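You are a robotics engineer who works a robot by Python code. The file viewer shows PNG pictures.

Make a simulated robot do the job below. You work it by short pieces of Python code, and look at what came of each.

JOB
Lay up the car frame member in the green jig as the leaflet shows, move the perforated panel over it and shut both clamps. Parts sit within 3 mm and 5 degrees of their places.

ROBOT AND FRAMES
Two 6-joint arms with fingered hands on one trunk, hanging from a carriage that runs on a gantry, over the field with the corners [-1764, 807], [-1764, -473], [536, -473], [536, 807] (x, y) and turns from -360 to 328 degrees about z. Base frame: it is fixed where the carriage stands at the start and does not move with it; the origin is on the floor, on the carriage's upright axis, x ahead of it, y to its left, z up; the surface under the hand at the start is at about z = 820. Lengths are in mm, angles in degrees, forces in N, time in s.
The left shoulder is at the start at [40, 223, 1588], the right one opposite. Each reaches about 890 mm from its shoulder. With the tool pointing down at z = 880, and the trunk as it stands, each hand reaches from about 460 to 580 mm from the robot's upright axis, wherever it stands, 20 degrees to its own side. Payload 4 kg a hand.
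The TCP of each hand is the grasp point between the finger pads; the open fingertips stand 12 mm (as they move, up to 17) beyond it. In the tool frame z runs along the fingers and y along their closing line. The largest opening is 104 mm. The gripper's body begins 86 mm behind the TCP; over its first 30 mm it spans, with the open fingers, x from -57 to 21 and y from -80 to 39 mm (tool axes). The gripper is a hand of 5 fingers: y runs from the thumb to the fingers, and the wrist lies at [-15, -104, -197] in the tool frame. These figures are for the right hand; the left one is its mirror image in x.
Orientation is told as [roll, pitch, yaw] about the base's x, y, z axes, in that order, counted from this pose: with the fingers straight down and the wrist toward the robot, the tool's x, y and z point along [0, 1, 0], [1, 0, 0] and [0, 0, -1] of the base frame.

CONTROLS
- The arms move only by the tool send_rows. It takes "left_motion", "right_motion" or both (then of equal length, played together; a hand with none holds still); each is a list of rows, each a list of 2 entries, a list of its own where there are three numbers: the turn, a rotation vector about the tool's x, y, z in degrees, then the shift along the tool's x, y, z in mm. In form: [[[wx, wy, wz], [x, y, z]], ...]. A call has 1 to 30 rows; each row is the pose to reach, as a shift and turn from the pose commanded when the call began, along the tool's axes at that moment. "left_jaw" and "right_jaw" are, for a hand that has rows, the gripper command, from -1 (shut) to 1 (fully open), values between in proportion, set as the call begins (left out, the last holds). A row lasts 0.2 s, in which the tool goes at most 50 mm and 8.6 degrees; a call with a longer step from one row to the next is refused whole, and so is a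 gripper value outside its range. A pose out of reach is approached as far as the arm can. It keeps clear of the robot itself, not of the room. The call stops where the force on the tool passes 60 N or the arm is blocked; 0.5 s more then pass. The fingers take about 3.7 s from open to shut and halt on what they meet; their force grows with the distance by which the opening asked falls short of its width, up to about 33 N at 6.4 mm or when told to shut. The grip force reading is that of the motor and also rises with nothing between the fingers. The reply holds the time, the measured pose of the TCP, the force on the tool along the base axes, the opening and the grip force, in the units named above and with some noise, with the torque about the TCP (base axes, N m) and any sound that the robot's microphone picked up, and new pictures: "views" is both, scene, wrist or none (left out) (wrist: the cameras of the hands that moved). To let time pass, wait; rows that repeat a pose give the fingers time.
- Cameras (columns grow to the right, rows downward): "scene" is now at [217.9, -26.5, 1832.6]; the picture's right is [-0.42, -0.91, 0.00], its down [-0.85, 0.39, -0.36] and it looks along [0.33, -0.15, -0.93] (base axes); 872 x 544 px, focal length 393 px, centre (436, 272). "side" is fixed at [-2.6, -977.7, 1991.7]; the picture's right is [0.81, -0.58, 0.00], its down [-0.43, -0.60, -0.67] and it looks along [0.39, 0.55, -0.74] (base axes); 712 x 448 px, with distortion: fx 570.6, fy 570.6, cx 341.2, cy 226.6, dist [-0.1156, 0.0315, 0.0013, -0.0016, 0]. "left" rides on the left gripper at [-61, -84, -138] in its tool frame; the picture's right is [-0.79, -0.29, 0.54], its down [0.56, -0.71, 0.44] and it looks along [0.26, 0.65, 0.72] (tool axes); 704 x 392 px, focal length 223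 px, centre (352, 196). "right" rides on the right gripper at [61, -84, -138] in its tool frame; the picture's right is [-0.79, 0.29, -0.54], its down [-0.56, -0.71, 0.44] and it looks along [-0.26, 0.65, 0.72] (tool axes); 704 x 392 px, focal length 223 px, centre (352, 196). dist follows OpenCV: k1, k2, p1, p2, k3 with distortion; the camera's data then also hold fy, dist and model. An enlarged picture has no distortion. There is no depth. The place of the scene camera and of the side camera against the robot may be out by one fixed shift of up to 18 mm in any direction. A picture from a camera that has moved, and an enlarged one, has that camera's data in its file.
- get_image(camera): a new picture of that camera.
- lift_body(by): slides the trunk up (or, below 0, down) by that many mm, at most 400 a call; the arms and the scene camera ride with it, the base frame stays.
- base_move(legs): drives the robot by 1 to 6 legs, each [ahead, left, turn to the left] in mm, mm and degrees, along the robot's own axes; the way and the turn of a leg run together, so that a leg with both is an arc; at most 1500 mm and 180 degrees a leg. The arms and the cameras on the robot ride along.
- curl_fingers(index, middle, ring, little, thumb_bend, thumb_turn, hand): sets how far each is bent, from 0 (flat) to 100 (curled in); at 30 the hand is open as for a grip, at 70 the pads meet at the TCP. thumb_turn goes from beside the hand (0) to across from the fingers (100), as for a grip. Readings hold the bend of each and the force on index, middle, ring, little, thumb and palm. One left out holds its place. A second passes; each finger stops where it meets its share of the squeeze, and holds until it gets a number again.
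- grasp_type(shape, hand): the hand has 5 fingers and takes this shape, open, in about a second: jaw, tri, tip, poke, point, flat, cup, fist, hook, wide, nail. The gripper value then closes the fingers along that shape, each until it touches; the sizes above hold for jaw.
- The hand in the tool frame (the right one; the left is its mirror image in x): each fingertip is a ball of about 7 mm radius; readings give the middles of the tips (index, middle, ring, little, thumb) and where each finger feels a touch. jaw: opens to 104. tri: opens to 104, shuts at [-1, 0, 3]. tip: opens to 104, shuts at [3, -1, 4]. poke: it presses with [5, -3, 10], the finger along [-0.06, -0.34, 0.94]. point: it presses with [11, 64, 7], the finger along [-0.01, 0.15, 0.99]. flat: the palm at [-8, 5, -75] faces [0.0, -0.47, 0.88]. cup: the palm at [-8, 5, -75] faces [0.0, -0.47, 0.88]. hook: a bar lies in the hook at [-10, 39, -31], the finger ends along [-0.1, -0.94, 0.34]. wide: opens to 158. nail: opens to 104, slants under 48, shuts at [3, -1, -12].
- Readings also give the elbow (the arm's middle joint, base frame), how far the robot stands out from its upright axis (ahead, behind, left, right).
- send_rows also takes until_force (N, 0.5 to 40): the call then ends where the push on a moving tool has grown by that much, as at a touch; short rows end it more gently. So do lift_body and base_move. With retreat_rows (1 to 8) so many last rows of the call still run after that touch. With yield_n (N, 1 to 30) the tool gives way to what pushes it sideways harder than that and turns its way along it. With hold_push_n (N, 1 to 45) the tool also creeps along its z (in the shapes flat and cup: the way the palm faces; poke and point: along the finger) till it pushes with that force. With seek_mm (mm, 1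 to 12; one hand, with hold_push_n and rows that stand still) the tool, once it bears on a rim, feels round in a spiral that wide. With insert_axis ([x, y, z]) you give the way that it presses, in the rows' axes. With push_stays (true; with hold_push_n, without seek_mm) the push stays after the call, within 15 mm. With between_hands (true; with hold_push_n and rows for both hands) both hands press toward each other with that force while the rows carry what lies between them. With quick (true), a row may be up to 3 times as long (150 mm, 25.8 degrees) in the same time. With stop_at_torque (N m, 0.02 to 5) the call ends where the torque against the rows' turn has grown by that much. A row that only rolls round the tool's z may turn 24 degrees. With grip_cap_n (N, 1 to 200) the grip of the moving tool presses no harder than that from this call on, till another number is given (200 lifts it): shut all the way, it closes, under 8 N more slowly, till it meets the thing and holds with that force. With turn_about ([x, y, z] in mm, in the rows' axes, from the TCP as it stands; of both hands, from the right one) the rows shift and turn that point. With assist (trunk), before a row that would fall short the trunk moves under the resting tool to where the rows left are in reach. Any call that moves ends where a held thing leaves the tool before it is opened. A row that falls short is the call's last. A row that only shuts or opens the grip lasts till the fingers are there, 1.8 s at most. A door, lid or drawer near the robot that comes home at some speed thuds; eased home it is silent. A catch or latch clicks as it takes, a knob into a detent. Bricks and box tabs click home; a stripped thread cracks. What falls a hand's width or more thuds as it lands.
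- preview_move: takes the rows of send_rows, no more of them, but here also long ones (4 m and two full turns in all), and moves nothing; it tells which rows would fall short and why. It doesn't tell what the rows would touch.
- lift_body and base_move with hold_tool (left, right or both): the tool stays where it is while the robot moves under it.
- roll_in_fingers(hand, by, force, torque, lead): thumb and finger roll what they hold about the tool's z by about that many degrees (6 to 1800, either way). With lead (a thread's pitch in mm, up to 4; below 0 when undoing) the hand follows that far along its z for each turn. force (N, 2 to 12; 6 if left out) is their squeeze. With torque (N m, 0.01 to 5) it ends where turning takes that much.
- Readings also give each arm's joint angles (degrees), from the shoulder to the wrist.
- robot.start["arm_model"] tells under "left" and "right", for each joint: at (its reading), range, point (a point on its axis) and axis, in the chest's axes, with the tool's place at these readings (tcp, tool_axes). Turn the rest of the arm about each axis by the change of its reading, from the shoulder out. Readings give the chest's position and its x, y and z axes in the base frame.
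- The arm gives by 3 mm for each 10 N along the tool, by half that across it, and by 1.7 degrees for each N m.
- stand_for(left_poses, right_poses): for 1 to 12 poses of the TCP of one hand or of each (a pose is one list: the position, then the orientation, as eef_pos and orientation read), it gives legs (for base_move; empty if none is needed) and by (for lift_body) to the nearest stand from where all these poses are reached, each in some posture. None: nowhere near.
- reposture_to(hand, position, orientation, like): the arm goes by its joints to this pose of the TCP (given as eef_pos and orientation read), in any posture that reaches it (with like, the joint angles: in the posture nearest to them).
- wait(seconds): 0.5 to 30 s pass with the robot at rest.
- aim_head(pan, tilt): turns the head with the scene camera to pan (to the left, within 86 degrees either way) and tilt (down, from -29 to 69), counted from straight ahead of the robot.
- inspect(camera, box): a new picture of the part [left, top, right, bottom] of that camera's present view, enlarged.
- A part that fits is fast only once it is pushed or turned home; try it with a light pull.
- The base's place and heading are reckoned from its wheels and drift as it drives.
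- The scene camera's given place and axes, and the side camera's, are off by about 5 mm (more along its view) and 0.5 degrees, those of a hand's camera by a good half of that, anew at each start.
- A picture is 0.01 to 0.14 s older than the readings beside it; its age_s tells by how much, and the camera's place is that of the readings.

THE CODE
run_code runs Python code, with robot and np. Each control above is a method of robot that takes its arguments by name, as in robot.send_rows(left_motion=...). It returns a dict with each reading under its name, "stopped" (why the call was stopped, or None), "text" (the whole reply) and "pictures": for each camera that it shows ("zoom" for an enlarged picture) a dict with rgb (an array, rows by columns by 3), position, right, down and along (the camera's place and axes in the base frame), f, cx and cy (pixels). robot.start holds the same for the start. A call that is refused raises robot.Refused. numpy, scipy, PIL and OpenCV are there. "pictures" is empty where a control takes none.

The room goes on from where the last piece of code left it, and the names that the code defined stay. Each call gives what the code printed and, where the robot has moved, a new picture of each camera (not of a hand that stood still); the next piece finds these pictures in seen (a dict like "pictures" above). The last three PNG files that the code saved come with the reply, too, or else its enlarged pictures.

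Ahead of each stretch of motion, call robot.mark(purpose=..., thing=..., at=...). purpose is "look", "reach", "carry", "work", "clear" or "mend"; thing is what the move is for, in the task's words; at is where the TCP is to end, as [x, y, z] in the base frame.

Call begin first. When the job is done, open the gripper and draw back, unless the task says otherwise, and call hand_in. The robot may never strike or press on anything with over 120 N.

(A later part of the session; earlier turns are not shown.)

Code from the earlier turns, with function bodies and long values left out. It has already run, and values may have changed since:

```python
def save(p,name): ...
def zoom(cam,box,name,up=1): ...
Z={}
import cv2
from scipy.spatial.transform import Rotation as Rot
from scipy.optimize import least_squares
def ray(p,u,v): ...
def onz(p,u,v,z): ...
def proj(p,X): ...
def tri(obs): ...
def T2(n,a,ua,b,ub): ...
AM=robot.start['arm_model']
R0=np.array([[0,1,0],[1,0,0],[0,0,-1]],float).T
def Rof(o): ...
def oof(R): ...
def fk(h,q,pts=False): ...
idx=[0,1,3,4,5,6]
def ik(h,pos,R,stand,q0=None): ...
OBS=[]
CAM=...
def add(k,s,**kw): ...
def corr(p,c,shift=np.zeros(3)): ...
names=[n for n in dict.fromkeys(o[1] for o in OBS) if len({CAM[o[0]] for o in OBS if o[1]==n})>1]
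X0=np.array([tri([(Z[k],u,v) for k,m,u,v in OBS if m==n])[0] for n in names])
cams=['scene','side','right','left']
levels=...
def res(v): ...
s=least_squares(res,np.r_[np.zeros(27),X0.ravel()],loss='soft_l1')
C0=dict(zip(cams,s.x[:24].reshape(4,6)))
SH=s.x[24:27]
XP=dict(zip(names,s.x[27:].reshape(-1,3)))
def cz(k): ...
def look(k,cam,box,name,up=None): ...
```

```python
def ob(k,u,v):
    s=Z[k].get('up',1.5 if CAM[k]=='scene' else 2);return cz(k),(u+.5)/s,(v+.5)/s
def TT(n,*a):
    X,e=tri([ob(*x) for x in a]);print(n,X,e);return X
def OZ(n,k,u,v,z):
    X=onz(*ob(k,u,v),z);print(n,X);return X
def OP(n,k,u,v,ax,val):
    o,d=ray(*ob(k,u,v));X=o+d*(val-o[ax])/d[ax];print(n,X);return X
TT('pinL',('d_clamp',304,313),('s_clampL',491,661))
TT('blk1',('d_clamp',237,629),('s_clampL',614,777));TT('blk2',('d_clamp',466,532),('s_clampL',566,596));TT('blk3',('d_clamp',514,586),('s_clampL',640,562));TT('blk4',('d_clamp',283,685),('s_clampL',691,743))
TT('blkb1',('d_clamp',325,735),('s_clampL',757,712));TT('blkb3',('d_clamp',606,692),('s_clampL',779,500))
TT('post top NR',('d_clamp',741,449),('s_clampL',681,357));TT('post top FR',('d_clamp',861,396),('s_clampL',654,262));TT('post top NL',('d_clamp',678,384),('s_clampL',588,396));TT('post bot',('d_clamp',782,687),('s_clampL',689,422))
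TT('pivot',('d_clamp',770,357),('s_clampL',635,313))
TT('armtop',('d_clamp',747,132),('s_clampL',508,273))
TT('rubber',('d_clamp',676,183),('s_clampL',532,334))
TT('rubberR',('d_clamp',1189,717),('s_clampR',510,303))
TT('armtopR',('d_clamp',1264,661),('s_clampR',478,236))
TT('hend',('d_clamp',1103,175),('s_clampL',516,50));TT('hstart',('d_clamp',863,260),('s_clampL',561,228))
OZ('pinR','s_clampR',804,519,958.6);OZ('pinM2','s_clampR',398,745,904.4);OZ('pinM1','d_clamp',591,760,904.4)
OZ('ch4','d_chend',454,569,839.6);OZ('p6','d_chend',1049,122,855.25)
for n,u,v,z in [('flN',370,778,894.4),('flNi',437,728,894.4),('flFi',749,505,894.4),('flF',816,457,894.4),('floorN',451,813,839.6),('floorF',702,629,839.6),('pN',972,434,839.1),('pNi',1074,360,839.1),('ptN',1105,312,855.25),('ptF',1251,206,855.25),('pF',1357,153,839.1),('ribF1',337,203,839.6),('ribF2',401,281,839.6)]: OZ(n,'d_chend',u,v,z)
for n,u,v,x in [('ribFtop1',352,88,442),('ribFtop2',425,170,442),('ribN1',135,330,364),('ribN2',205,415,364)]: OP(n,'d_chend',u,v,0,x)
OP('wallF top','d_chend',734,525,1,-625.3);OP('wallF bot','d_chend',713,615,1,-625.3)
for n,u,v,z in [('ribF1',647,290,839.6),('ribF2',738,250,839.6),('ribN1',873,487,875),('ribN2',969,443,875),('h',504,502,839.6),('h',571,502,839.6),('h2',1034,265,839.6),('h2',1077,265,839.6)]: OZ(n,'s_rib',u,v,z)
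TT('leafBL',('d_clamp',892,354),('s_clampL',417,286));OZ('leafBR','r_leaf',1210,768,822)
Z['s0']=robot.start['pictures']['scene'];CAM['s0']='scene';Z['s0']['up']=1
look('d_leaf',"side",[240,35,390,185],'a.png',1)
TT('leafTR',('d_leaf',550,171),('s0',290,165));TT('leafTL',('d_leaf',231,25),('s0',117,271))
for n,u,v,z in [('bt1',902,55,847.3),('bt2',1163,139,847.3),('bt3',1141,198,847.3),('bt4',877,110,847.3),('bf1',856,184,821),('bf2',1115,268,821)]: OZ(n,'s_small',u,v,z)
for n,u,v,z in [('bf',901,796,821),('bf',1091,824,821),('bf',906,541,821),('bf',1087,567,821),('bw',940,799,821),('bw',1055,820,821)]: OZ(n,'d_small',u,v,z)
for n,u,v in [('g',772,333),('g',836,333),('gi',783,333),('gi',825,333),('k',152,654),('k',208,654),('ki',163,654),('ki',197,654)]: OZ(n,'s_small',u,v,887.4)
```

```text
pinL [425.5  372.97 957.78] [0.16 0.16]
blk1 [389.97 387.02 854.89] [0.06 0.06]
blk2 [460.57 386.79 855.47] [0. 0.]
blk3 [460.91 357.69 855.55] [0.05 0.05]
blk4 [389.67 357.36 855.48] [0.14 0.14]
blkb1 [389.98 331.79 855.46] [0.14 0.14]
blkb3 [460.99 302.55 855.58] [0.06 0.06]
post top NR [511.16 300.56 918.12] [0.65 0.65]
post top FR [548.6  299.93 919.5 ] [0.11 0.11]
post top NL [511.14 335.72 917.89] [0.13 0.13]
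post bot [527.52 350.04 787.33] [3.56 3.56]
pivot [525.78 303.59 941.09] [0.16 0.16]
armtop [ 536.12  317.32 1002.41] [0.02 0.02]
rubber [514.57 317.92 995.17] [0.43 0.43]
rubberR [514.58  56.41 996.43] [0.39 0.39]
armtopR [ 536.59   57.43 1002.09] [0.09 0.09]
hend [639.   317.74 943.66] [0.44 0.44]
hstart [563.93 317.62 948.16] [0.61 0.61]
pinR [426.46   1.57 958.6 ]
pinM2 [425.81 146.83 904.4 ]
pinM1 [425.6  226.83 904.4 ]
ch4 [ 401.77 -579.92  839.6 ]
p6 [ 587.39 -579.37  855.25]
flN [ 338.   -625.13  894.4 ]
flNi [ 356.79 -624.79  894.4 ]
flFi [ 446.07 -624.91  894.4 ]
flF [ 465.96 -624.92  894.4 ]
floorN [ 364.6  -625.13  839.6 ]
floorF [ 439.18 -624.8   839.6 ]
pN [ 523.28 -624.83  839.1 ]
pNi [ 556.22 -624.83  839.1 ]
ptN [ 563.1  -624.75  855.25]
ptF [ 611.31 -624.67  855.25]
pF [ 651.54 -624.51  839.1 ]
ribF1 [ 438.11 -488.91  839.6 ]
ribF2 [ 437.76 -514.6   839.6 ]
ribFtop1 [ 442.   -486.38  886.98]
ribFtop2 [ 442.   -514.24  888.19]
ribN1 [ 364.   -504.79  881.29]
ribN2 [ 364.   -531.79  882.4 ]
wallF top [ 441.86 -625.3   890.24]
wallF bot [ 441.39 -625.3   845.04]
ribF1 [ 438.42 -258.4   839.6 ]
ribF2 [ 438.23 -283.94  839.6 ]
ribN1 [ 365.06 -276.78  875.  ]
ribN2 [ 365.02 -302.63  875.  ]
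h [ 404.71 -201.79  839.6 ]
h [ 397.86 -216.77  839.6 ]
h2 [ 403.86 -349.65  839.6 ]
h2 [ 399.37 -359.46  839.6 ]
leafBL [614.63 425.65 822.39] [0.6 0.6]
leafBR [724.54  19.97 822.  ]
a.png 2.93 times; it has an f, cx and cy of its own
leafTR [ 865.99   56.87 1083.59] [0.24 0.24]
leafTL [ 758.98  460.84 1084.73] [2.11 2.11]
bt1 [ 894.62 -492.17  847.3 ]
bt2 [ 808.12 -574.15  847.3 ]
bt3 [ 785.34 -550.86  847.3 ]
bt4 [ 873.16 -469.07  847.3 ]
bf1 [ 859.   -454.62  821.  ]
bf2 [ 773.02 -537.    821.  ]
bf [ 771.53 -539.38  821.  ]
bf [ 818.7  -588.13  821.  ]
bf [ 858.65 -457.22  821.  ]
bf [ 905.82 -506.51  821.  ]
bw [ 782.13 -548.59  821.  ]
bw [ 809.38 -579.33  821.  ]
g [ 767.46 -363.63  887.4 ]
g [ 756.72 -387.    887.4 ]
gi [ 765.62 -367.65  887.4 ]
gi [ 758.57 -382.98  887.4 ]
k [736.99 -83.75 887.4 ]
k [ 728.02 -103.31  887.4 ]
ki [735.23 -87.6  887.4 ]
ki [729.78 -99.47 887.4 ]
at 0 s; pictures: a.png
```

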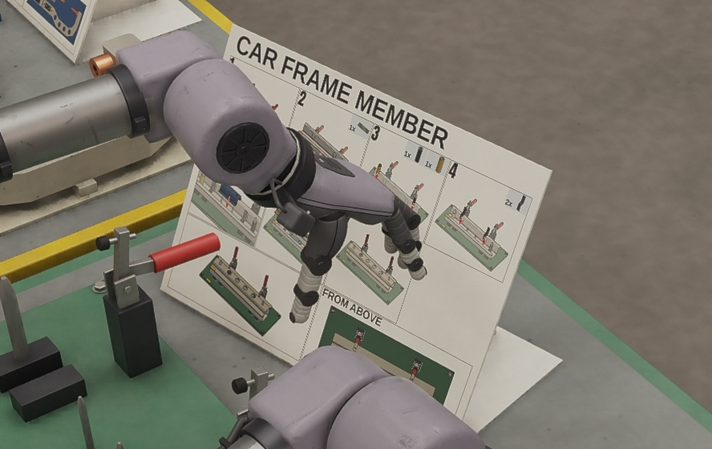

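```python
def rodB(a,th):
    K=np.array([[0,-a[2],a[1]],[a[2],0,-a[0]],[-a[1],a[0],0]])
    return np.eye(3)+np.sin(th)[:,None,None]*K+(1-np.cos(th))[:,None,None]*(K@K)
def fkB(h,Q):
    m=AM[h];n=len(Q);R=np.tile(np.eye(3),(n,1,1));t=np.zeros((n,3));ps=[];ax=[]
    for j,i in enumerate(idx):
        a=np.array(m['axis'][i]);a=a/np.linalg.norm(a);p=np.array(m['point'][i])
        ps.append(R@p+t);ax.append(R@a)
        Ri=rodB(a,np.radians(Q[:,j]-m['at'][i]))
        t=np.einsum('nij,nj->ni',R,p-Ri@p)+t;R=R@Ri
    return R@np.array(m['tcp'])+t,R@np.array(m['tool_axes']).T,np.stack(ps,1),np.stack(ax,1)
def ikB(h,pos,R,S,q0=(10,20,80,10,-50,0),it=25):
    S=np.atleast_2d(np.array(S,float));n=len(S);Rb=rodB([0,0,1],np.radians(S[:,2]))
    p=np.einsum('nji,nj->ni',Rb,np.array(pos,float)-S[:,[0,1,3]]);Rc=Rb.transpose(0,2,1)@R
    rg=np.array(AM[h]['range'])[idx];Q=np.tile(np.array(q0,float),(n,1)) if np.ndim(q0)==1 else np.array(q0,float)
    for k in range(it):
        a,b,ps,ax=fkB(h,Q)
        e=np.c_[p-a,250*Rot.from_matrix(Rc@b.transpose(0,2,1)).as_rotvec()]
        J=np.concatenate([np.cross(ax,a[:,None]-ps),250*ax],2).transpose(0,2,1)
        d=np.degrees(np.linalg.solve(J.transpose(0,2,1)@J+(900 if k<8 else 25)*np.eye(6),np.einsum('nij,ni->nj',J,e)[...,None])[...,0])
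        d*=np.minimum(1,20/(np.abs(d).max(1,keepdims=True)+1e-9))
        Q=np.clip(Q+d,rg[:,0],rg[:,1])
    err=np.linalg.norm(e,axis=1)
    mg=np.minimum(Q-rg[:,0],rg[:,1]-Q);mg[:,2]=np.minimum(mg[:,2],Q[:,2]-20)
    m=np.minimum(mg.min(1),-Q[:,4]-5);m[err>1]=-err[err>1]
    return Q,m
def RY(y): return Rof([0,0,y])
G=np.array([[x,y,h,z] for x in range(-50,537,50) for y in range(-400,501,50) for h in range(-30,106,15) for z in (1420,1480,1540)],float)
print(len(G))
import time;t0=time.time()
def reach(pos,yaws,up):
    best=np.full(len(G),-999.)
    for y in yaws:
        m=np.minimum(ikB('right',pos,RY(y),G,it=18)[1],ikB('right',(pos[0],pos[1],up),RY(y),G,it=18)[1]);best=np.maximum(best,m)
    return best
RM={}
RM['jig']=reach((426,187,880),[0],1040)
RM['ch']=reach((402,-395,885),[0],1040)
RM['panel']=reach((587,-395,840),[0],1000)
RM['gold']=reach((762,-375,875),[-45,0,45],1030)
RM['pinL']=reach((425,372,915),[0,45,90],1030)
RM['black']=reach((732,-94,875),[-45,0,45],1030)
RM['pinR']=reach((426,2,915),[0,45,90],1030)
RM['zA']=reach((790,-226,858),[57],1000)
RM['zB']=reach((919,-305,858),[-26],1000)
RM['slotL']=reach((426,302,895),[90],1000)
RM['slotR']=reach((426,72,895),[90],1000)
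RM['br']=reach((841,-522,838),[-47],1000)
print(time.time()-t0)
for c in [('ch','jig'),('panel','jig'),('gold','pinL'),('black','pinR'),('gold','pinL','black','pinR'),('zA','slotL'),('zB','slotR'),('zA','slotL','zB','slotR'),('br','jig')]:
    m=np.min([RM[k] for k in c],0);o=np.argsort(-m)[:5];print(c,[(G[i].astype(int).tolist(),round(m[i])) for i in o])
```

```text
6840
20.340476989746094
('ch', 'jig') [([0, 300, 15, 1480], -28), ([-50, 250, 15, 1480], -37), ([100, -400, 90, 1540], -46), ([0, 250, 15, 1540], -46), ([-50, 250, 15, 1540], -51)]
('panel', 'jig') [([-50, -50, 45, 1540], -16), ([-50, 0, 45, 1540], -29), ([-50, -100, 45, 1540], -34), ([-50, 50, 45, 1540], -43), ([150, -400, 90, 1540], -44)]
('gold', 'pinL') [([-50, -100, 45, 1420], 1), ([-50, -50, 45, 1420], 0), ([0, 0, 45, 1480], -8), ([0, -50, 45, 1480], -12), ([-50, -150, 60, 1480], -16)]
('black', 'pinR') [([100, -400, 90, 1540], 30), ([0, -400, 75, 1420], 29), ([50, -350, 90, 1540], 28), ([50, -400, 90, 1480], 28), ([-50, -350, 75, 1420], 27)]
('gold', 'pinL', 'black', 'pinR') [([-50, -100, 45, 1420], 1), ([-50, -50, 45, 1420], 0), ([0, 0, 45, 1480], -8), ([0, -50, 45, 1480], -12), ([-50, -150, 60, 1480], -16)]
('zA', 'slotL') [([0, -200, 60, 1420], 11), ([50, -200, 60, 1480], 6), ([100, -150, 60, 1540], 2), ([0, -250, 60, 1420], -1), ([100, -200, 60, 1480], -3)]
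('zB', 'slotR') [([100, -400, 75, 1420], 14), ([100, -300, 75, 1480], 9), ([200, -400, 90, 1540], 7), ([150, -400, 75, 1480], 6), ([150, -350, 75, 1480], 6)]
('zA', 'slotL', 'zB', 'slotR') [([100, -200, 60, 1480], -4), ([100, -300, 60, 1420], -29), ([150, -300, 75, 1540], -30), ([50, -300, 60, 1420], -31), ([100, -250, 60, 1480], -32)]
('br', 'jig') [([0, -300, 60, 1420], -31), ([0, -250, 60, 1420], -49), ([0, -200, 60, 1420], -65), ([50, -300, 60, 1480], -67), ([50, -300, 75, 1540], -73)]
at 0 s; pictures: none, as the robot has not moved
```

```python
xs=np.arange(100,751,50);ys=np.arange(150,-751,-50)
XY=np.array([[x,y] for x in xs for y in ys],float)
for zc in (1540,1460):
  for yaw in (-45,0,45,90):
    S=np.c_[-XY,np.zeros(len(XY)),np.full(len(XY),zc)]
    m=np.minimum(ikB('right',(0,0,865),RY(yaw),S)[1],ikB('right',(0,0,1030),RY(yaw),S)[1]).reshape(len(xs),-1)
    print('zc',zc,'yaw',yaw);print('    ',' '.join('%4d'%y for y in ys))
    for x,r in list(zip(xs,m))[::-1]:
        if r.max()>0: print('%4d'%x,' '.join('%4d'%v if v>0 else '   .' for v in r))
```

```text
zc 1540 yaw -45
      150  100   50    0  -50 -100 -150 -200 -250 -300 -350 -400 -450 -500 -550 -600 -650 -700 -750
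 550    .    .    .    .    .    .    .    0    5    6    5    .    .    .    .    .    .    .    .
 500    .    .    .    .    .    .    .    2    9   16   24   23   18    8    .    .    .    .    .
 450    .    .    .    .    .    .    .    .    7   15   24   29   30   26   17    .    .    .    .
 400    .    .    .    .    .    .    .    .    4   14   24   30   32   28   23   17    .    .    .
 350    .    .    .    .    .    .    .    .    2   13   24   31   31   28   23   18   13    .    .
 300    .    .    .    .    .    .    .    .    .   12   24   25   28   26   22   17   12    8    .
 250    .    .    .    .    .    .    .    .    .   10   20   21   22   16    9    .    .    6    .
 200    .    .    .    .    .    .    .    .    .   10   18   16   10    3    .    .    .    .    .
 150    .    .    .    .    .    .    .    .    .    9    9    6    0    .    .    .    .    .    .
 100    .    .    .    .    .    .    .    .    .    1    0    .    .    .    .    .    .    .    .
zc 1540 yaw 0
      150  100   50    0  -50 -100 -150 -200 -250 -300 -350 -400 -450 -500 -550 -600 -650 -700 -750
 550    .    .    .    .    .    .    5   12   19   22   21   13    .    .    .    .    .    .    .
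 500    .    .    .    .    .    .    2   10   19   26   26   25   24    9    .    .    .    .    .
 450    .    .    .    .    .    .    .    8   18   26   27   27   26   25   14    .    .    .    .
 400    .    .    .    .    .    .    .    6   18   26   27   26   25   24   24    1    .    .    .
 350    .    .    .    .    .    .    .    4   17   23   24   24   22   21   19   16    .    .    .
 300    .    .    .    .    .    .    .    1   16   18   20   20   18   13    3    .    .    .    .
 250    .    .    .    .    .    .    .    .   13   14   17   14    6    .    .    .    .    .    .
 200    .    .    .    .    .    .    .    .   10   12    9    2    .    .    .    .    .    .    .
 150    .    .    .    .    .    .    .    .    6    4    .    .    .    .    .    .    .    .    .
zc 1540 yaw 45
      150  100   50    0  -50 -100 -150 -200 -250 -300 -350 -400 -450 -500 -550 -600 -650 -700 -750
 550    .    .    .    .    3    9   15   14    6    .    .    .    .    .    .    .    .    .    .
 500    .    .    .    .    0    7   15   23   29   29   19    .    .    .    .    .    .    .    .
 450    .    .    .    .    .    5   14   24   30   35   39   29    1    .    .    .    .    .    .
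 400    .    .    .    .    .    2   12   24   30   32   36   41   32    2    .    .    .    .    .
 350    .    .    .    .    .    .   11   22   23   25   28   34   40   29    .    .    .    .    .
 300    .    .    .    .    .    .    9   16   17   19   23   28   22   24   18    .    .    .    .
 250    .    .    .    .    .    .    7   11   12   14   18    9    .    .    6    .    .    .    .
 200    .    .    .    .    .    .    6    7    8   11    4    .    .    .    .    .    .    .    .
 150    .    .    .    .    .    .    5    4    6    2    .    .    .    .    .    .    .    .    .
 100    .    .    .    .    .    .    3    2    .    .    .    .    .    .    .    .    .    .    .
zc 1540 yaw 90
      150  100   50    0  -50 -100 -150 -200 -250 -300 -350 -400 -450 -500 -550 -600 -650 -700 -750
 450    .    .    .    .    5   12   12   13   14    3    .    .    .    .    .    .    .    .    .
 400    .    .    .    .    2   10   10   12   14   17   19    .    .    .    .    .    .    .    .
 350    .    .    .    .    .    8    9   12   16   21   25   27    4    .    .    .    .    .    .
 300    .    .    .    .    .    5    9   14   21   28   33   35   31    .    .    .    .    .    .
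 250    .    .    .    .    .    2   10   16   18   22   26   33   35   26    .    .    .    .    .
 200    .    .    .    .    .    .   12   11   13   16   21   18   17   20    5    .    .    .    .
 150    .    .    .    .    .    .    7    7    9   12    5    .    .    .    6    .    .    .    .
 100    .    .    .    .    .    .    4    4    6    2    .    .    .    .    .    .    .    .    .
zc 1460 yaw -45
      150  100   50    0  -50 -100 -150 -200 -250 -300 -350 -400 -450 -500 -550 -600 -650 -700 -750
 600    .    .    .    .    .    .    .    5   11   17   20   17   10    .    .    .    .    .    .
 550    .    .    .    .    .    .    .    2    9   16   24   29   32   26   16    .    .    .    .
 500    .    .    .    .    .    .    .    .    6   15   24   30   34   38   35   24    2    .    .
 450    .    .    .    .    .    .    .    .    3   13   24   30   33   37   40   35   27    3    .
 400    .    .    .    .    .    .    .    .    .   12   24   25   26   30   35   35   30   25    .
 350    .    .    .    .    .    .    .    .    .    9   17   17   19   23    .    .    .    .   17
 300    .    .    .    .    .    .    .    .    .    7   10   11   13    .    .    .    .    .    .
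 250    .    .    .    .    .    .    .    .    .    4    5    6    .    .    .    .    .    .    .
 200    .    .    .    .    .    .    .    .    .    2    2    4    .    .    .    .    .    .    .
 150    .    .    .    .    .    .    .    .    .    .    0    .    .    .    .    .    .    .    .
zc 1460 yaw 0
      150  100   50    0  -50 -100 -150 -200 -250 -300 -350 -400 -450 -500 -550 -600 -650 -700 -750
 650    .    .    .    .    .    .    7   12   13   11    2    .    .    .    .    .    .    .    .
 600    .    .    .    .    .    .    5   12   19   26   31   27   17    .    .    .    .    .    .
 550    .    .    .    .    .    .    2   10   19   26   32   37   37   29    8    .    .    .    .
 500    .    .    .    .    .    .    .    8   18   27   33   37   38   36   34   13    .    .    .
 450    .    .    .    .    .    .    .    5   17   24   26   28   33   35   33   34    .    .    .
 400    .    .    .    .    .    .    .    1   16   16   18   21   26   28   10    4   19    .    .
 350    .    .    .    .    .    .    .    .    9    9   11   16    .    .    .    .    .   11    .
 300    .    .    .    .    .    .    .    .    3    4    7    .    .    .    .    .    .    .    .
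 250    .    .    .    .    .    .    .    .    .    .    6    .    .    .    .    .    .    .    .
zc 1460 yaw 45
      150  100   50    0  -50 -100 -150 -200 -250 -300 -350 -400 -450 -500 -550 -600 -650 -700 -750
 600    .    .    .    .    3   10   16   23   24   16    .    .    .    .    .    .    .    .    .
 550    .    .    .    .    0    7   15   23   28   30   32   22    .    .    .    .    .    .    .
 500    .    .    .    .    .    4   13   23   27   30   34   37   31    .    .    .    .    .    .
 450    .    .    .    .    .    0   12   22   27   29   32   38   45   34    .    .    .    .    .
 400    .    .    .    .    .    .    9   18   18   20   24   29   36   44   31    .    .    .    .
 350    .    .    .    .    .    .    6   10   10   12   17    .    .    .   15   22    .    .    .
 300    .    .    .    .    .    .    3    3    4    7    .    .    .    .    .    .    .    .    .
zc 1460 yaw 90
      150  100   50    0  -50 -100 -150 -200 -250 -300 -350 -400 -450 -500 -550 -600 -650 -700 -750
 550    .    .    .    .    1    9    9    1    .    .    .    .    .    .    .    .    .    .    .
 500    .    .    .    .    5    5    4    5    6    7    8    .    .    .    .    .    .    .    .
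 450    .    .    .    .    1    1    1    3    5    8   10   11    .    .    .    .    .    .    .
 400    .    .    .    .    .    .    .    2    8   13   17   19   18    0    .    .    .    .    .
 350    .    .    .    .    .    .    .    3   12   21   27   27   26   24    .    .    .    .    .
 300    .    .    .    .    .    .    .    6   13   16   21   28   32   29   25    .    .    .    .
 250    .    .    .    .    .    .    .    3    5    9    .    .    .    .    .   13    .    .    .
at 0 s; pictures: none, as the robot has not moved
```

```python
from scipy.spatial.transform import Slerp
ST=dict(robot.start)
def upd(r,show=True,h='right'):
    for k,v in r.items():
        if k!='pictures': ST[k]=v
    if show:
        print('t',r.get('time_s'),'stopped',r['stopped'],'| pos',ST[h+'_eef_pos'],'ori',ST[h+'_orientation'],'F',ST[h+'_ft_force'],'M',ST[h+'_moment'],'w',ST[h+'_grip_width'],'g',ST[h+'_grasp_force'],'ff',ST[h+'_finger forces'],'base',ST['robot x, y, heading'],'chest',ST['chest position'])
        for l in r['text'].split('\n'):
            if not l.startswith(('left_','right_','time_s','trunk','robot x','stands','chest','head')) or 'touch' in l: print('   ',l)
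    return r
def pose(h='right'): return np.array(ST[h+'_eef_pos'],float),Rof(ST[h+'_orientation'])
def stand(): b=ST['robot x, y, heading'];return np.array([b[0],b[1],b[2],ST['chest position'][2]])
def torows(h,L,base=None):
    p0,Ra=base or pose(h)
    return [[np.degrees(Rot.from_matrix(Ra.T@R).as_rotvec()).round(3).tolist(),(Ra.T@(np.array(p)-p0)).round(3).tolist()] for p,R in L]
def path(h,W,step=40,astep=7,n=None,blend=30,ease=True,start=None):
    p0,Ra=start or pose(h);Ps=[p0]+[np.array(w[0],float) for w in W];Rs=[Ra]+[w[1] for w in W]
    rr=Rot.from_matrix(np.array(Rs))
    seg=[max(np.linalg.norm(Ps[i+1]-Ps[i])/step,np.degrees((rr[i].inv()*rr[i+1]).magnitude())/astep,1e-3) for i in range(len(W))]
    s=np.r_[0,np.cumsum(seg)];T=s[-1];sl=Slerp(s,rr);Ps=np.array(Ps)
    n=n or int(np.ceil(T+(1.5 if ease and T>1.5 else 0)))
    w=np.ones(n)
    if ease and n>=4: w[[0,-1]]=.45;w[[1,-2]]=.85
    u=np.minimum(np.cumsum(w)/w.sum()*T,T);out=[]
    for t in u:
        b=min(blend/step,t,T-t);tt=np.clip(np.linspace(t-b,t+b,9),0,T)
        out.append((np.array([np.interp(tt,s,Ps[:,k]).mean() for k in range(3)]),sl(tt).mean().as_matrix()))
    return out
def check(h,L):
    q=np.array(ST[h+'_joint angles'])[idx];Qs=[]
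    for p,R in L:
        Q,m=ikB(h,p,R,stand(),q0=q,it=30);q=Q[0];Qs.append(np.r_[q,m])
    return np.array(Qs)
def go(W,h='right',jaw=None,step=40,astep=7,n=None,blend=30,ease=True,hold=0,show=True,**kw):
    L=path(h,W,step,astep,n,blend,ease);L=L+[L[-1]]*hold
    a={h+'_motion':torows(h,L)}
    if jaw is not None: a[h+'_jaw']=float(jaw)
    return upd(robot.send_rows(**a,**kw),show,h)
for pos,yaw in [((380,260,1250),-70),((380,260,1250),-45),((400,300,1250),-60),((420,300,1250),0)]:
    L=path('left',[(pos,RY(yaw))]);Q=check('left',L);print(pos,yaw,len(L));print(Q[[0,2,4,6,-1]])
print(robot.preview_move(left_motion=torows('left',path('left',[((380,260,1250),RY(-70))])))['text'])
```

```text
(380, 260, 1250) -70 12
[[  23.99  -12.69   69.87  164.     57.16 -172.    -25.25]
 [  14.61   -5.55   89.02  164.     63.94 -172.   -127.27]
 [   5.92    9.08  109.17  164.     69.35 -172.   -254.99]
 [   1.59   38.91  134.91  164.     76.91 -172.   -426.15]
 [ -59.93  130.03  104.08   25.47   24.7  -172.   -644.17]]
(380, 260, 1250) -45 11
[[  23.73  -12.84   70.49  164.     57.58 -172.    -21.41]
 [  13.91   -6.36   91.02  164.     65.94 -172.   -105.14]
 [   5.64    7.13  111.08  164.     73.7  -172.   -211.71]
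 [   1.9    33.6   134.28  164.     85.26 -172.   -361.39]
 [ -49.27  132.12  117.87  -84.76   -7.97 -172.    -39.81]]
(400, 300, 1250) -60 12
[[  24.11  -12.57   69.79  164.     57.22 -172.    -23.51]
 [  15.3    -4.86   88.5   164.     64.29 -172.   -119.75]
 [   7.41   10.15  107.87  164.     70.37 -172.   -242.44]
 [   3.3    38.41  131.73  164.     78.83 -172.   -406.96]
 [ -45.21  129.3   129.49  100.82    3.48  -20.17   -8.48]]
(420, 300, 1250) 0 12
[[  24.29  -13.16   69.73  164.     57.61 -172.    -10.31]
 [  16.63   -8.86   87.27  164.     66.52 -172.    -42.47]
 [  10.9    -1.22  102.6   164.     75.44 -172.    -87.75]
 [   7.33   11.09  116.13  164.     85.32 -172.   -153.31]
 [   1.28   82.92  144.    164.     87.55 -119.07 -458.55]]
left hand would fall short: row 1, 2, 3, 4, 5, 6, 7, 8, 9, 10, 11, 12 (row 1: joint 4, 6 at its end (1 is at the shoulder); short by 15.0 mm and 3.0 degrees; another posture of the arm reaches the last pose; with assist the robot looks for a place from which the rows are in reach)
left fingertips at the last pose, as now bent (base frame): [[390.0, 201.0, 1247.0], [410.0, 207.0, 1246.0], [429.0, 214.0, 1250.0], [451.0, 226.0, 1268.0], [360.0, 315.0, 1248.0]]
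at 0 s; pictures: scene, side
```

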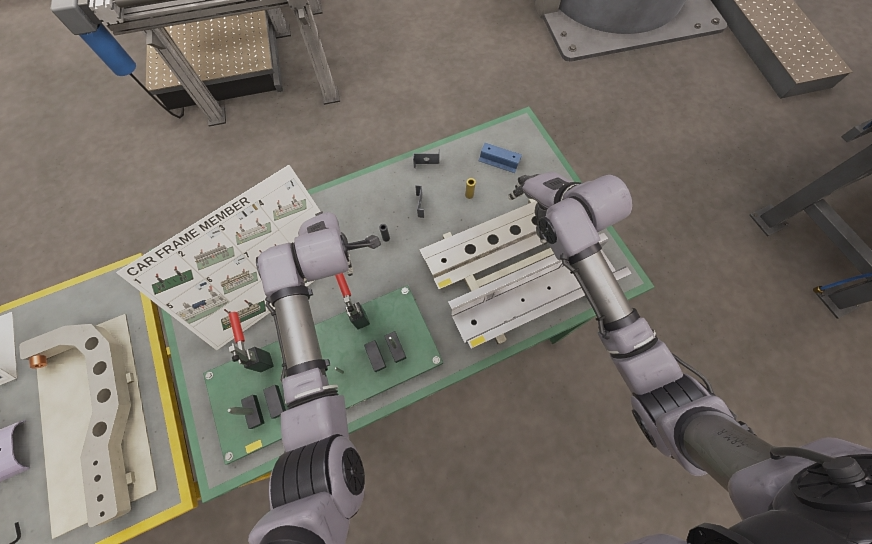

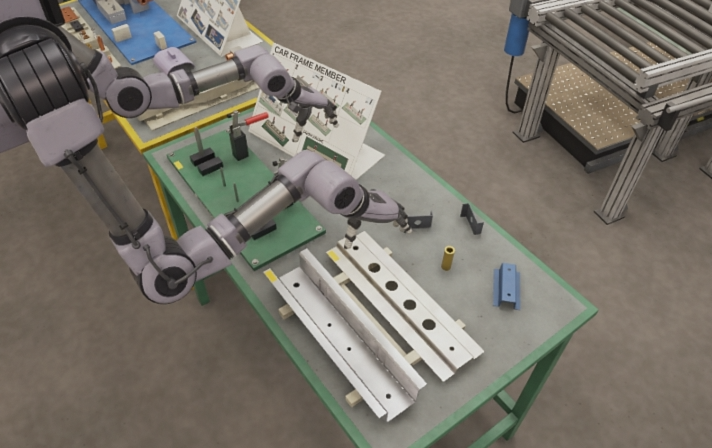

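```python
qa=np.array(ST['left_joint angles'])[idx]
for pos,o in [((400,260,1230),[0,0,-70]),((400,260,1230),[0,-10,-70]),((400,300,1230),[0,-10,-75]),((380,280,1240),[0,-15,-70])]:
    Q,m=ikB('left',pos,Rof(o),stand(),q0=(10,20,110,10,-80,0),it=40);print(pos,o,Q,m)
    QQ=qa+np.linspace(0,1,9)[:,None]*(Q[0]-qa)
    a,b,ps,ax=fkB('left',QQ);print(np.c_[a+[0,0,1588],ps[:,2]+[0,0,1588],ps[:,4]+[0,0,1588]].round())
L=path('right',[((402,-395,990),RY(0)),((402,-395,885),RY(0))]);print(check('right',L))
```

```text
(400, 260, 1230) [0, 0, -70] [[  3.35  31.74 126.97  65.89 -96.28 -38.22]] [17.03]
[[ 623.   23. 1082.  217.  139. 1303.  518.   38. 1280.]
 [ 694.  118. 1138.  205.  173. 1289.  515.   97. 1270.]
 [ 725.  177. 1224.  191.  207. 1278.  507.  155. 1269.]
 [ 715.  189. 1306.  175.  242. 1270.  494.  209. 1276.]
 [ 673.  166. 1351.  157.  276. 1267.  478.  259. 1292.]
 [ 611.  140. 1346.  140.  309. 1269.  458.  301. 1317.]
 [ 541.  142. 1304.  122.  342. 1274.  435.  333. 1350.]
 [ 470.  185. 1255.  104.  374. 1284.  409.  355. 1387.]
 [ 401.  261. 1230.   87.  404. 1298.  380.  365. 1427.]]
(400, 260, 1230) [0, -10, -70] [[ -2.3   42.93 125.2   79.55 -77.79 -41.77]] [18.8]
[[ 623.   23. 1082.  217.  139. 1303.  518.   38. 1280.]
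 [ 683.  132. 1120.  202.  181. 1286.  512.  108. 1262.]
 [ 710.  209. 1189.  183.  224. 1274.  499.  175. 1255.]
 [ 705.  240. 1263.  162.  267. 1268.  482.  237. 1259.]
 [ 673.  231. 1314.  140.  309. 1269.  461.  292. 1273.]
 [ 618.  206. 1325.  118.  349. 1276.  439.  336. 1297.]
 [ 550.  192. 1301.   96.  388. 1290.  416.  369. 1329.]
 [ 475.  210. 1260.   77.  424. 1310.  392.  389. 1366.]
 [ 401.  261. 1230.   60.  457. 1335.  369.  396. 1406.]]
(400, 300, 1230) [0, -10, -75] [[ -1.6   51.42 119.    90.86 -75.91 -51.26]] [25.]
[[ 623.   23. 1082.  217.  139. 1303.  518.   38. 1280.]
 [ 681.  141. 1113.  203.  188. 1285.  512.  116. 1258.]
 [ 708.  227. 1176.  184.  237. 1274.  500.  191. 1249.]
 [ 706.  268. 1246.  163.  286. 1271.  482.  260. 1252.]
 [ 677.  268. 1297.  140.  333. 1276.  461.  320. 1267.]
 [ 626.  247. 1312.  118.  378. 1290.  440.  370. 1293.]
 [ 558.  235. 1293.   97.  421. 1310.  419.  406. 1326.]
 [ 480.  251. 1257.   79.  459. 1338.  399.  429. 1365.]
 [ 401.  301. 1230.   64.  492. 1373.  381.  438. 1406.]]
(380, 280, 1240) [0, -15, -70] [[-11.75  61.68 125.83  96.28 -57.09 -48.16]] [18.17]
[[ 623.   23. 1082.  217.  139. 1303.  518.   38. 1280.]
 [ 667.  157. 1098.  196.  195. 1281.  506.  127. 1251.]
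 [ 685.  259. 1150.  170.  252. 1269.  485.  210. 1238.]
 [ 679.  314. 1216.  141.  308. 1269.  459.  284. 1242.]
 [ 653.  322. 1271.  111.  362. 1280.  431.  346. 1259.]
 [ 608.  299. 1298.   84.  412. 1302.  404.  392. 1288.]
 [ 544.  271. 1292.   61.  457. 1334.  381.  421. 1325.]
 [ 465.  262. 1266.   45.  495. 1375.  361.  433. 1365.]
 [ 381.  281. 1240.   36.  526. 1422.  344.  430. 1403.]]
[[  1.46  17.8  101.41  15.82 -65.38   4.05  40.8 ]
 [ -2.22  18.66 100.82  16.38 -61.09   4.17  41.66]
 [ -6.15  19.44  99.47  16.97 -55.85   4.04  42.44]
 [ -9.57  19.95  97.45  17.58 -50.48   3.55  42.95]
 [-12.05  19.97  94.37  18.28 -45.08   2.39  40.08]
 [-11.78  18.69  88.5   19.08 -39.79  -0.44  34.79]
 [ -9.08  16.7   79.97  20.45 -34.4   -4.74  29.4 ]
 [ -6.08  15.25  71.72  22.66 -29.56  -9.25  24.56]
 [ -4.19  14.58  66.89  24.47 -26.9  -12.21  21.9 ]]
at 0 s; pictures: none, as the robot has not moved
```

```python
robot.mark(purpose='clear',thing='left hand off the green jig',at=[400,260,1230])
upd(robot.reposture_to(hand='left',position=[400,260,1230],orientation=[0,0,-70],like=[3.35,31.74,0,126.97,65.89,-96.28,-38.22]),h='left')
robot.mark(purpose='reach',thing='channel of the frame member',at=[402,-393,882])
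upd(robot.grasp_type(shape='wide',hand='right'))
go([((402,-393,1000),RY(0)),((402,-393,925),RY(0))])
print(ST['right_fingertips'],ST['right_bend'])
```

```text
t 4.7 stopped None | pos [400.6, 259.9, 1230.1] ori [0.2, 0.2, -69.9] F [-0.5, -0.2, -0.3] M [-0.01, -0.03, 0.01] w 104.1 g 0.0 ff [0.0, 0.1, 0.0, 0.0, 0.1, 0.0] base [0.1, -2.8, 0.2] chest [0.6, -1.1, 1588.3]
t 5.6 stopped None | pos [505.7, -364.1, 1116.9] ori [0.1, 0.0, 0.0] F [1.3, 0.4, 0.6] M [-0.02, 0.02, -0.01] w 153.7 g 0.2 ff [0.1, 0.1, 0.1, 0.0, 0.0, 0.0] base [0.1, -2.8, 0.2] chest [0.6, -1.0, 1588.3]
t 7.7 stopped None | pos [400.7, -394.4, 925.8] ori [0.1, 0.0, 0.0] F [0.3, 0.3, 0.0] M [-0.02, -0.02, 0.01] w 155.1 g 0.1 ff [0.1, 0.1, 0.0, 0.0, 0.1, 0.1] base [0.1, -2.8, 0.2] chest [0.6, -1.0, 1588.3]
    right joints allow a turn about the tool's z of: [150.0, -90.0]
[[14.5, 85.3, -16.5], [-9.8, 85.9, -15.7], [-34.0, 86.3, -20.0], [-60.1, 77.7, -40.0], [0.5, -85.3, -14.5]] [11.0, 14.0, 10.0, 0.0, 0.0, 96.0]
at 8 s; pictures: scene, right, left, side
```

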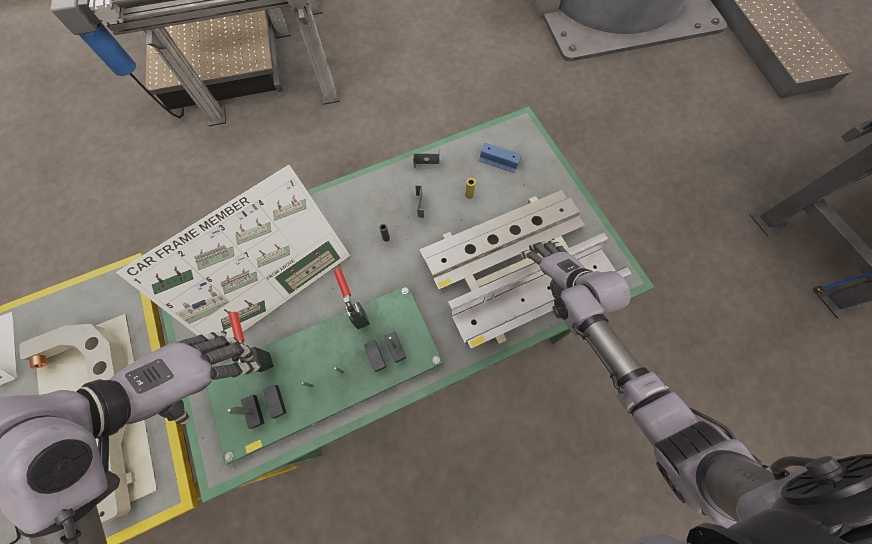

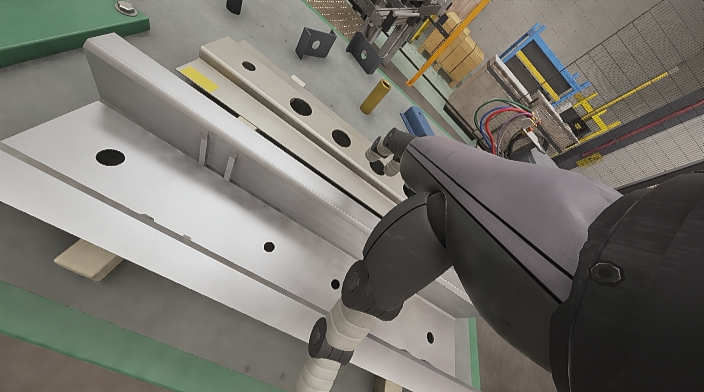

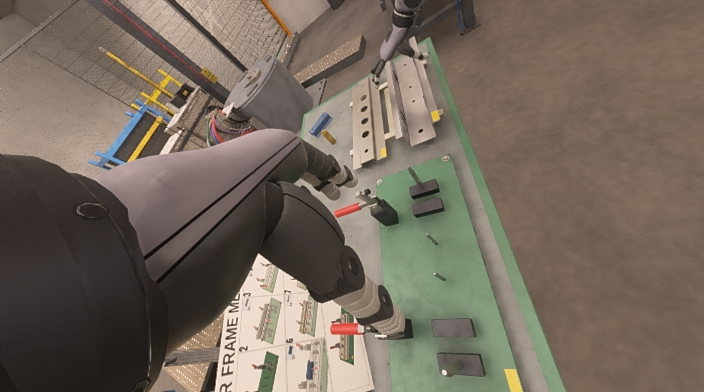

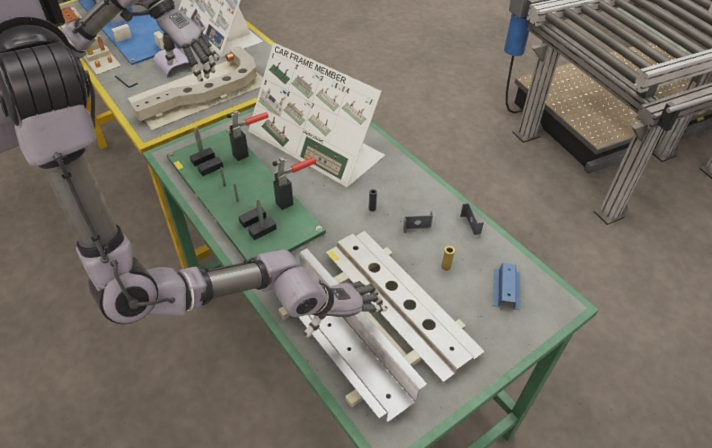

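```python
look('s_leaf2','scene',[245,225,355,305],'a.png')
look('l_hand','left',[340,0,460,120],'b.png')
look('d_hand','side',[270,265,400,350],'c.png')
```

```text
a.png 6.80 times; it has an f, cx and cy of its own
b.png 3.27 times; it has an f, cx and cy of its own
c.png 5.23 times; it has an f, cx and cy of its own
at 8 s; pictures: a.png, b.png, c.png
```

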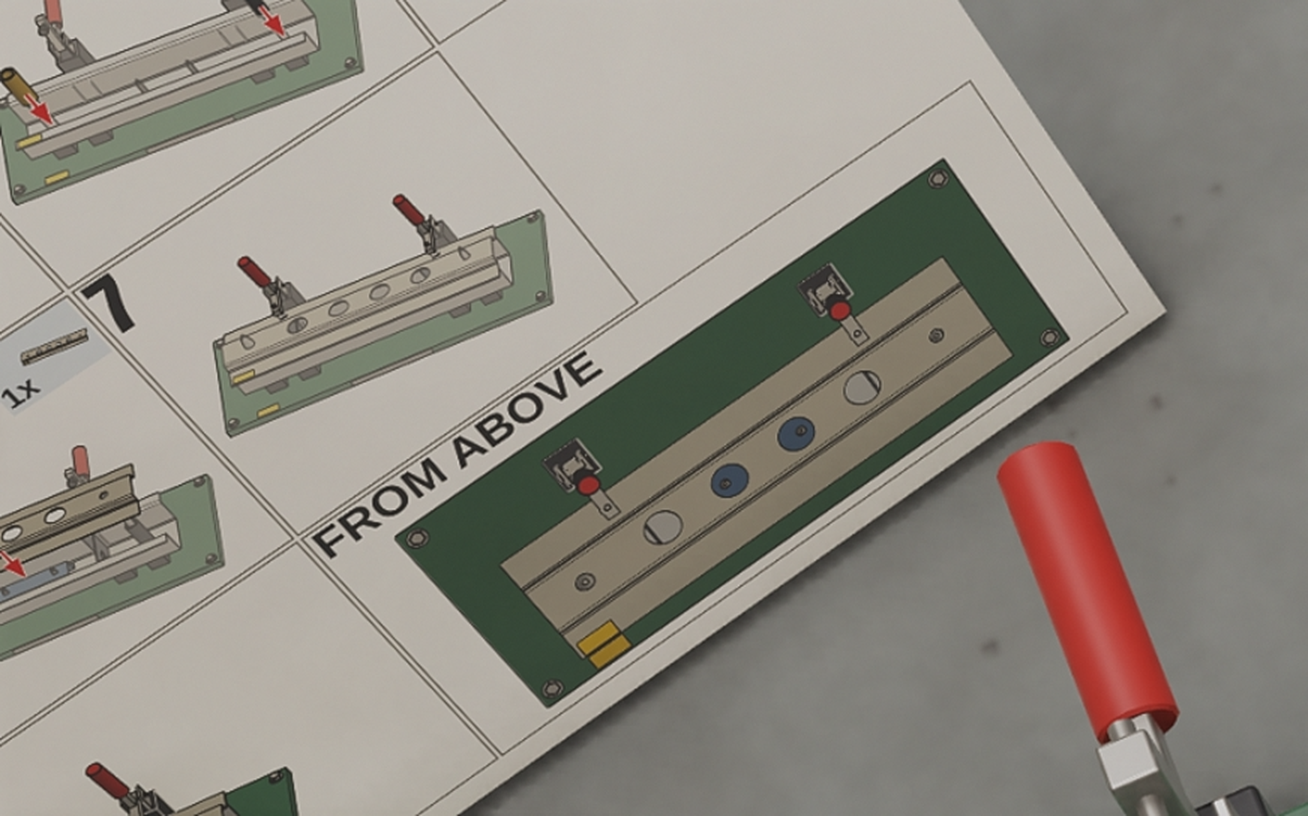

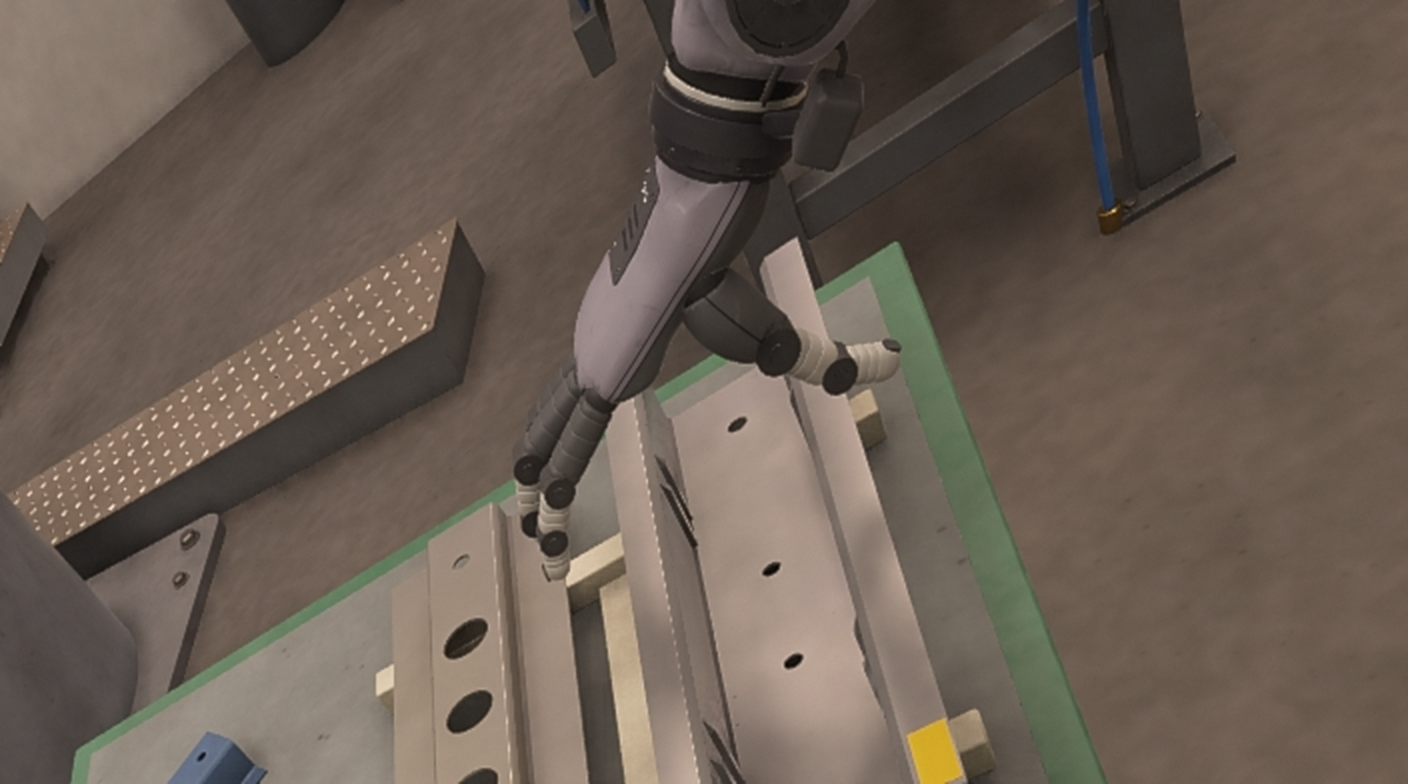

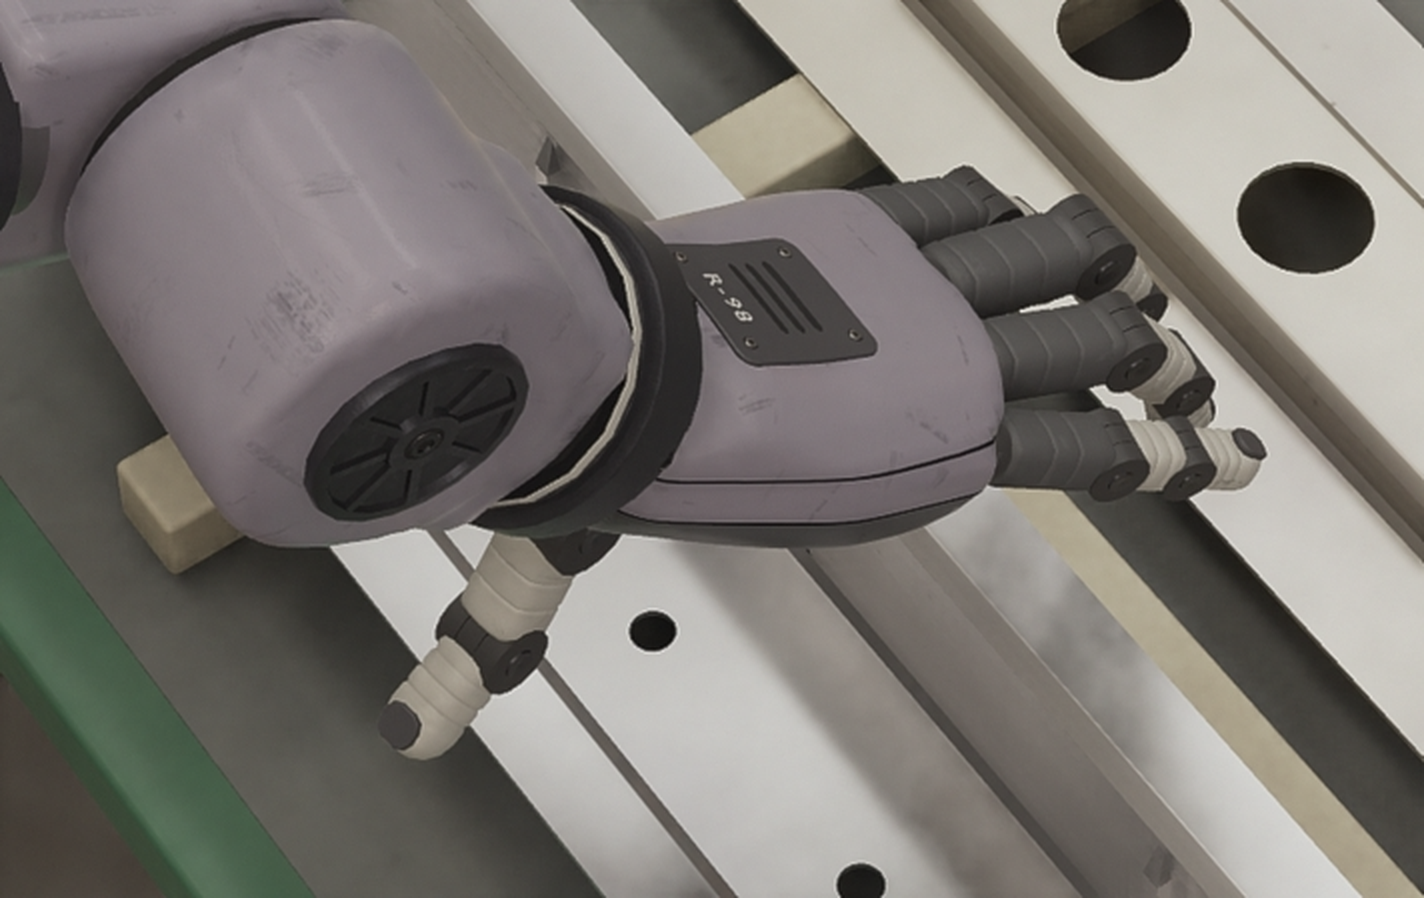

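```python
p,R=pose()
for n,u,v,x in [('tMCP',777,353,10),('tIP',839,375,9),('ttip',883,362,0),('iMCP',600,390,20),('iPIP',559,493,22),('iDIP',553,543,22),('itip',555,568,14.5)]:
    o,d=ray(*ob('l_hand',u,v));X=o+d*(p[1]+x-o[1])/d[1];print(n,R.T@(X-p))
for n,u,v,x in [('tMCP',590,540,-10),('tIP',514,662,-9),('ttip',420,720,0),('rPIP',1136,370,-42),('rDIP',1191,396,-42),('mPIP',1106,268,-18),('lPIP',1117,482,-66),('lDIP',1187,482,-66),('ltip',1232,460,-60)]:
    o,d=ray(*ob('d_hand',u,v));X=o+d*(p[1]+x-o[1])/d[1];print(n,R.T@(X-p))
# jaw-open left hand at the start, from the side camera
pl=np.array(robot.start['left_eef_pos']);Rl=Rof(robot.start['left_orientation'])
for n,u,v,x in [('tMCP',1008,100,-10),('tIP',987,160,-9),('ttip',965,190,0),('iPIP',1172,68,-19),('iDIP',1178,98,-19),('itip',1180,113,-11)]:
    o,d=ray(*ob('d_jig',u,v));X=o+d*(pl[1]+x-o[1])/d[1];print('jaw',n,Rl.T@(X-pl))
look('r_a','right',[0,0,400,300],'a.png')
look('r_b','right',[240,215,500,392],'b.png')
look('l_a','left',[300,30,540,392],'c.png')
```

```text
tMCP [ 10.08 -43.99 -47.02]
tIP [  9.04 -64.6  -21.39]
ttip [  0.02 -83.42 -10.46]
iMCP [ 20.14  29.33 -81.89]
iPIP [ 22.09  67.08 -50.16]
iDIP [ 22.05  81.47 -28.91]
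itip [ 14.52  88.72 -11.81]
tMCP [ -9.9  -46.44 -55.13]
tIP [ -8.96 -65.48 -25.75]
ttip [  0.01 -83.51  -8.59]
rPIP [-41.9   68.27 -56.09]
rDIP [-41.94  84.15 -33.21]
mPIP [-17.9   78.98 -56.09]
lPIP [-65.89  44.28 -65.14]
lDIP [-65.92  63.25 -48.54]
ltip [-59.94  80.79 -34.05]
jaw tMCP [ -9.86 -38.97 -44.78]
jaw tIP [ -8.82 -52.28 -14.16]
jaw ttip [  0.21 -60.62   6.32]
jaw iPIP [-19.18  50.1  -29.9 ]
jaw iDIP [-19.19  53.49 -10.13]
jaw itip [-11.21  60.19   7.21]
a.png 1.31 times; it has an f, cx and cy of its own
b.png 2.21 times; it has an f, cx and cy of its own
c.png 1.08 times; it has an f, cx and cy of its own
at 8 s; pictures: a.png, b.png, c.png
```

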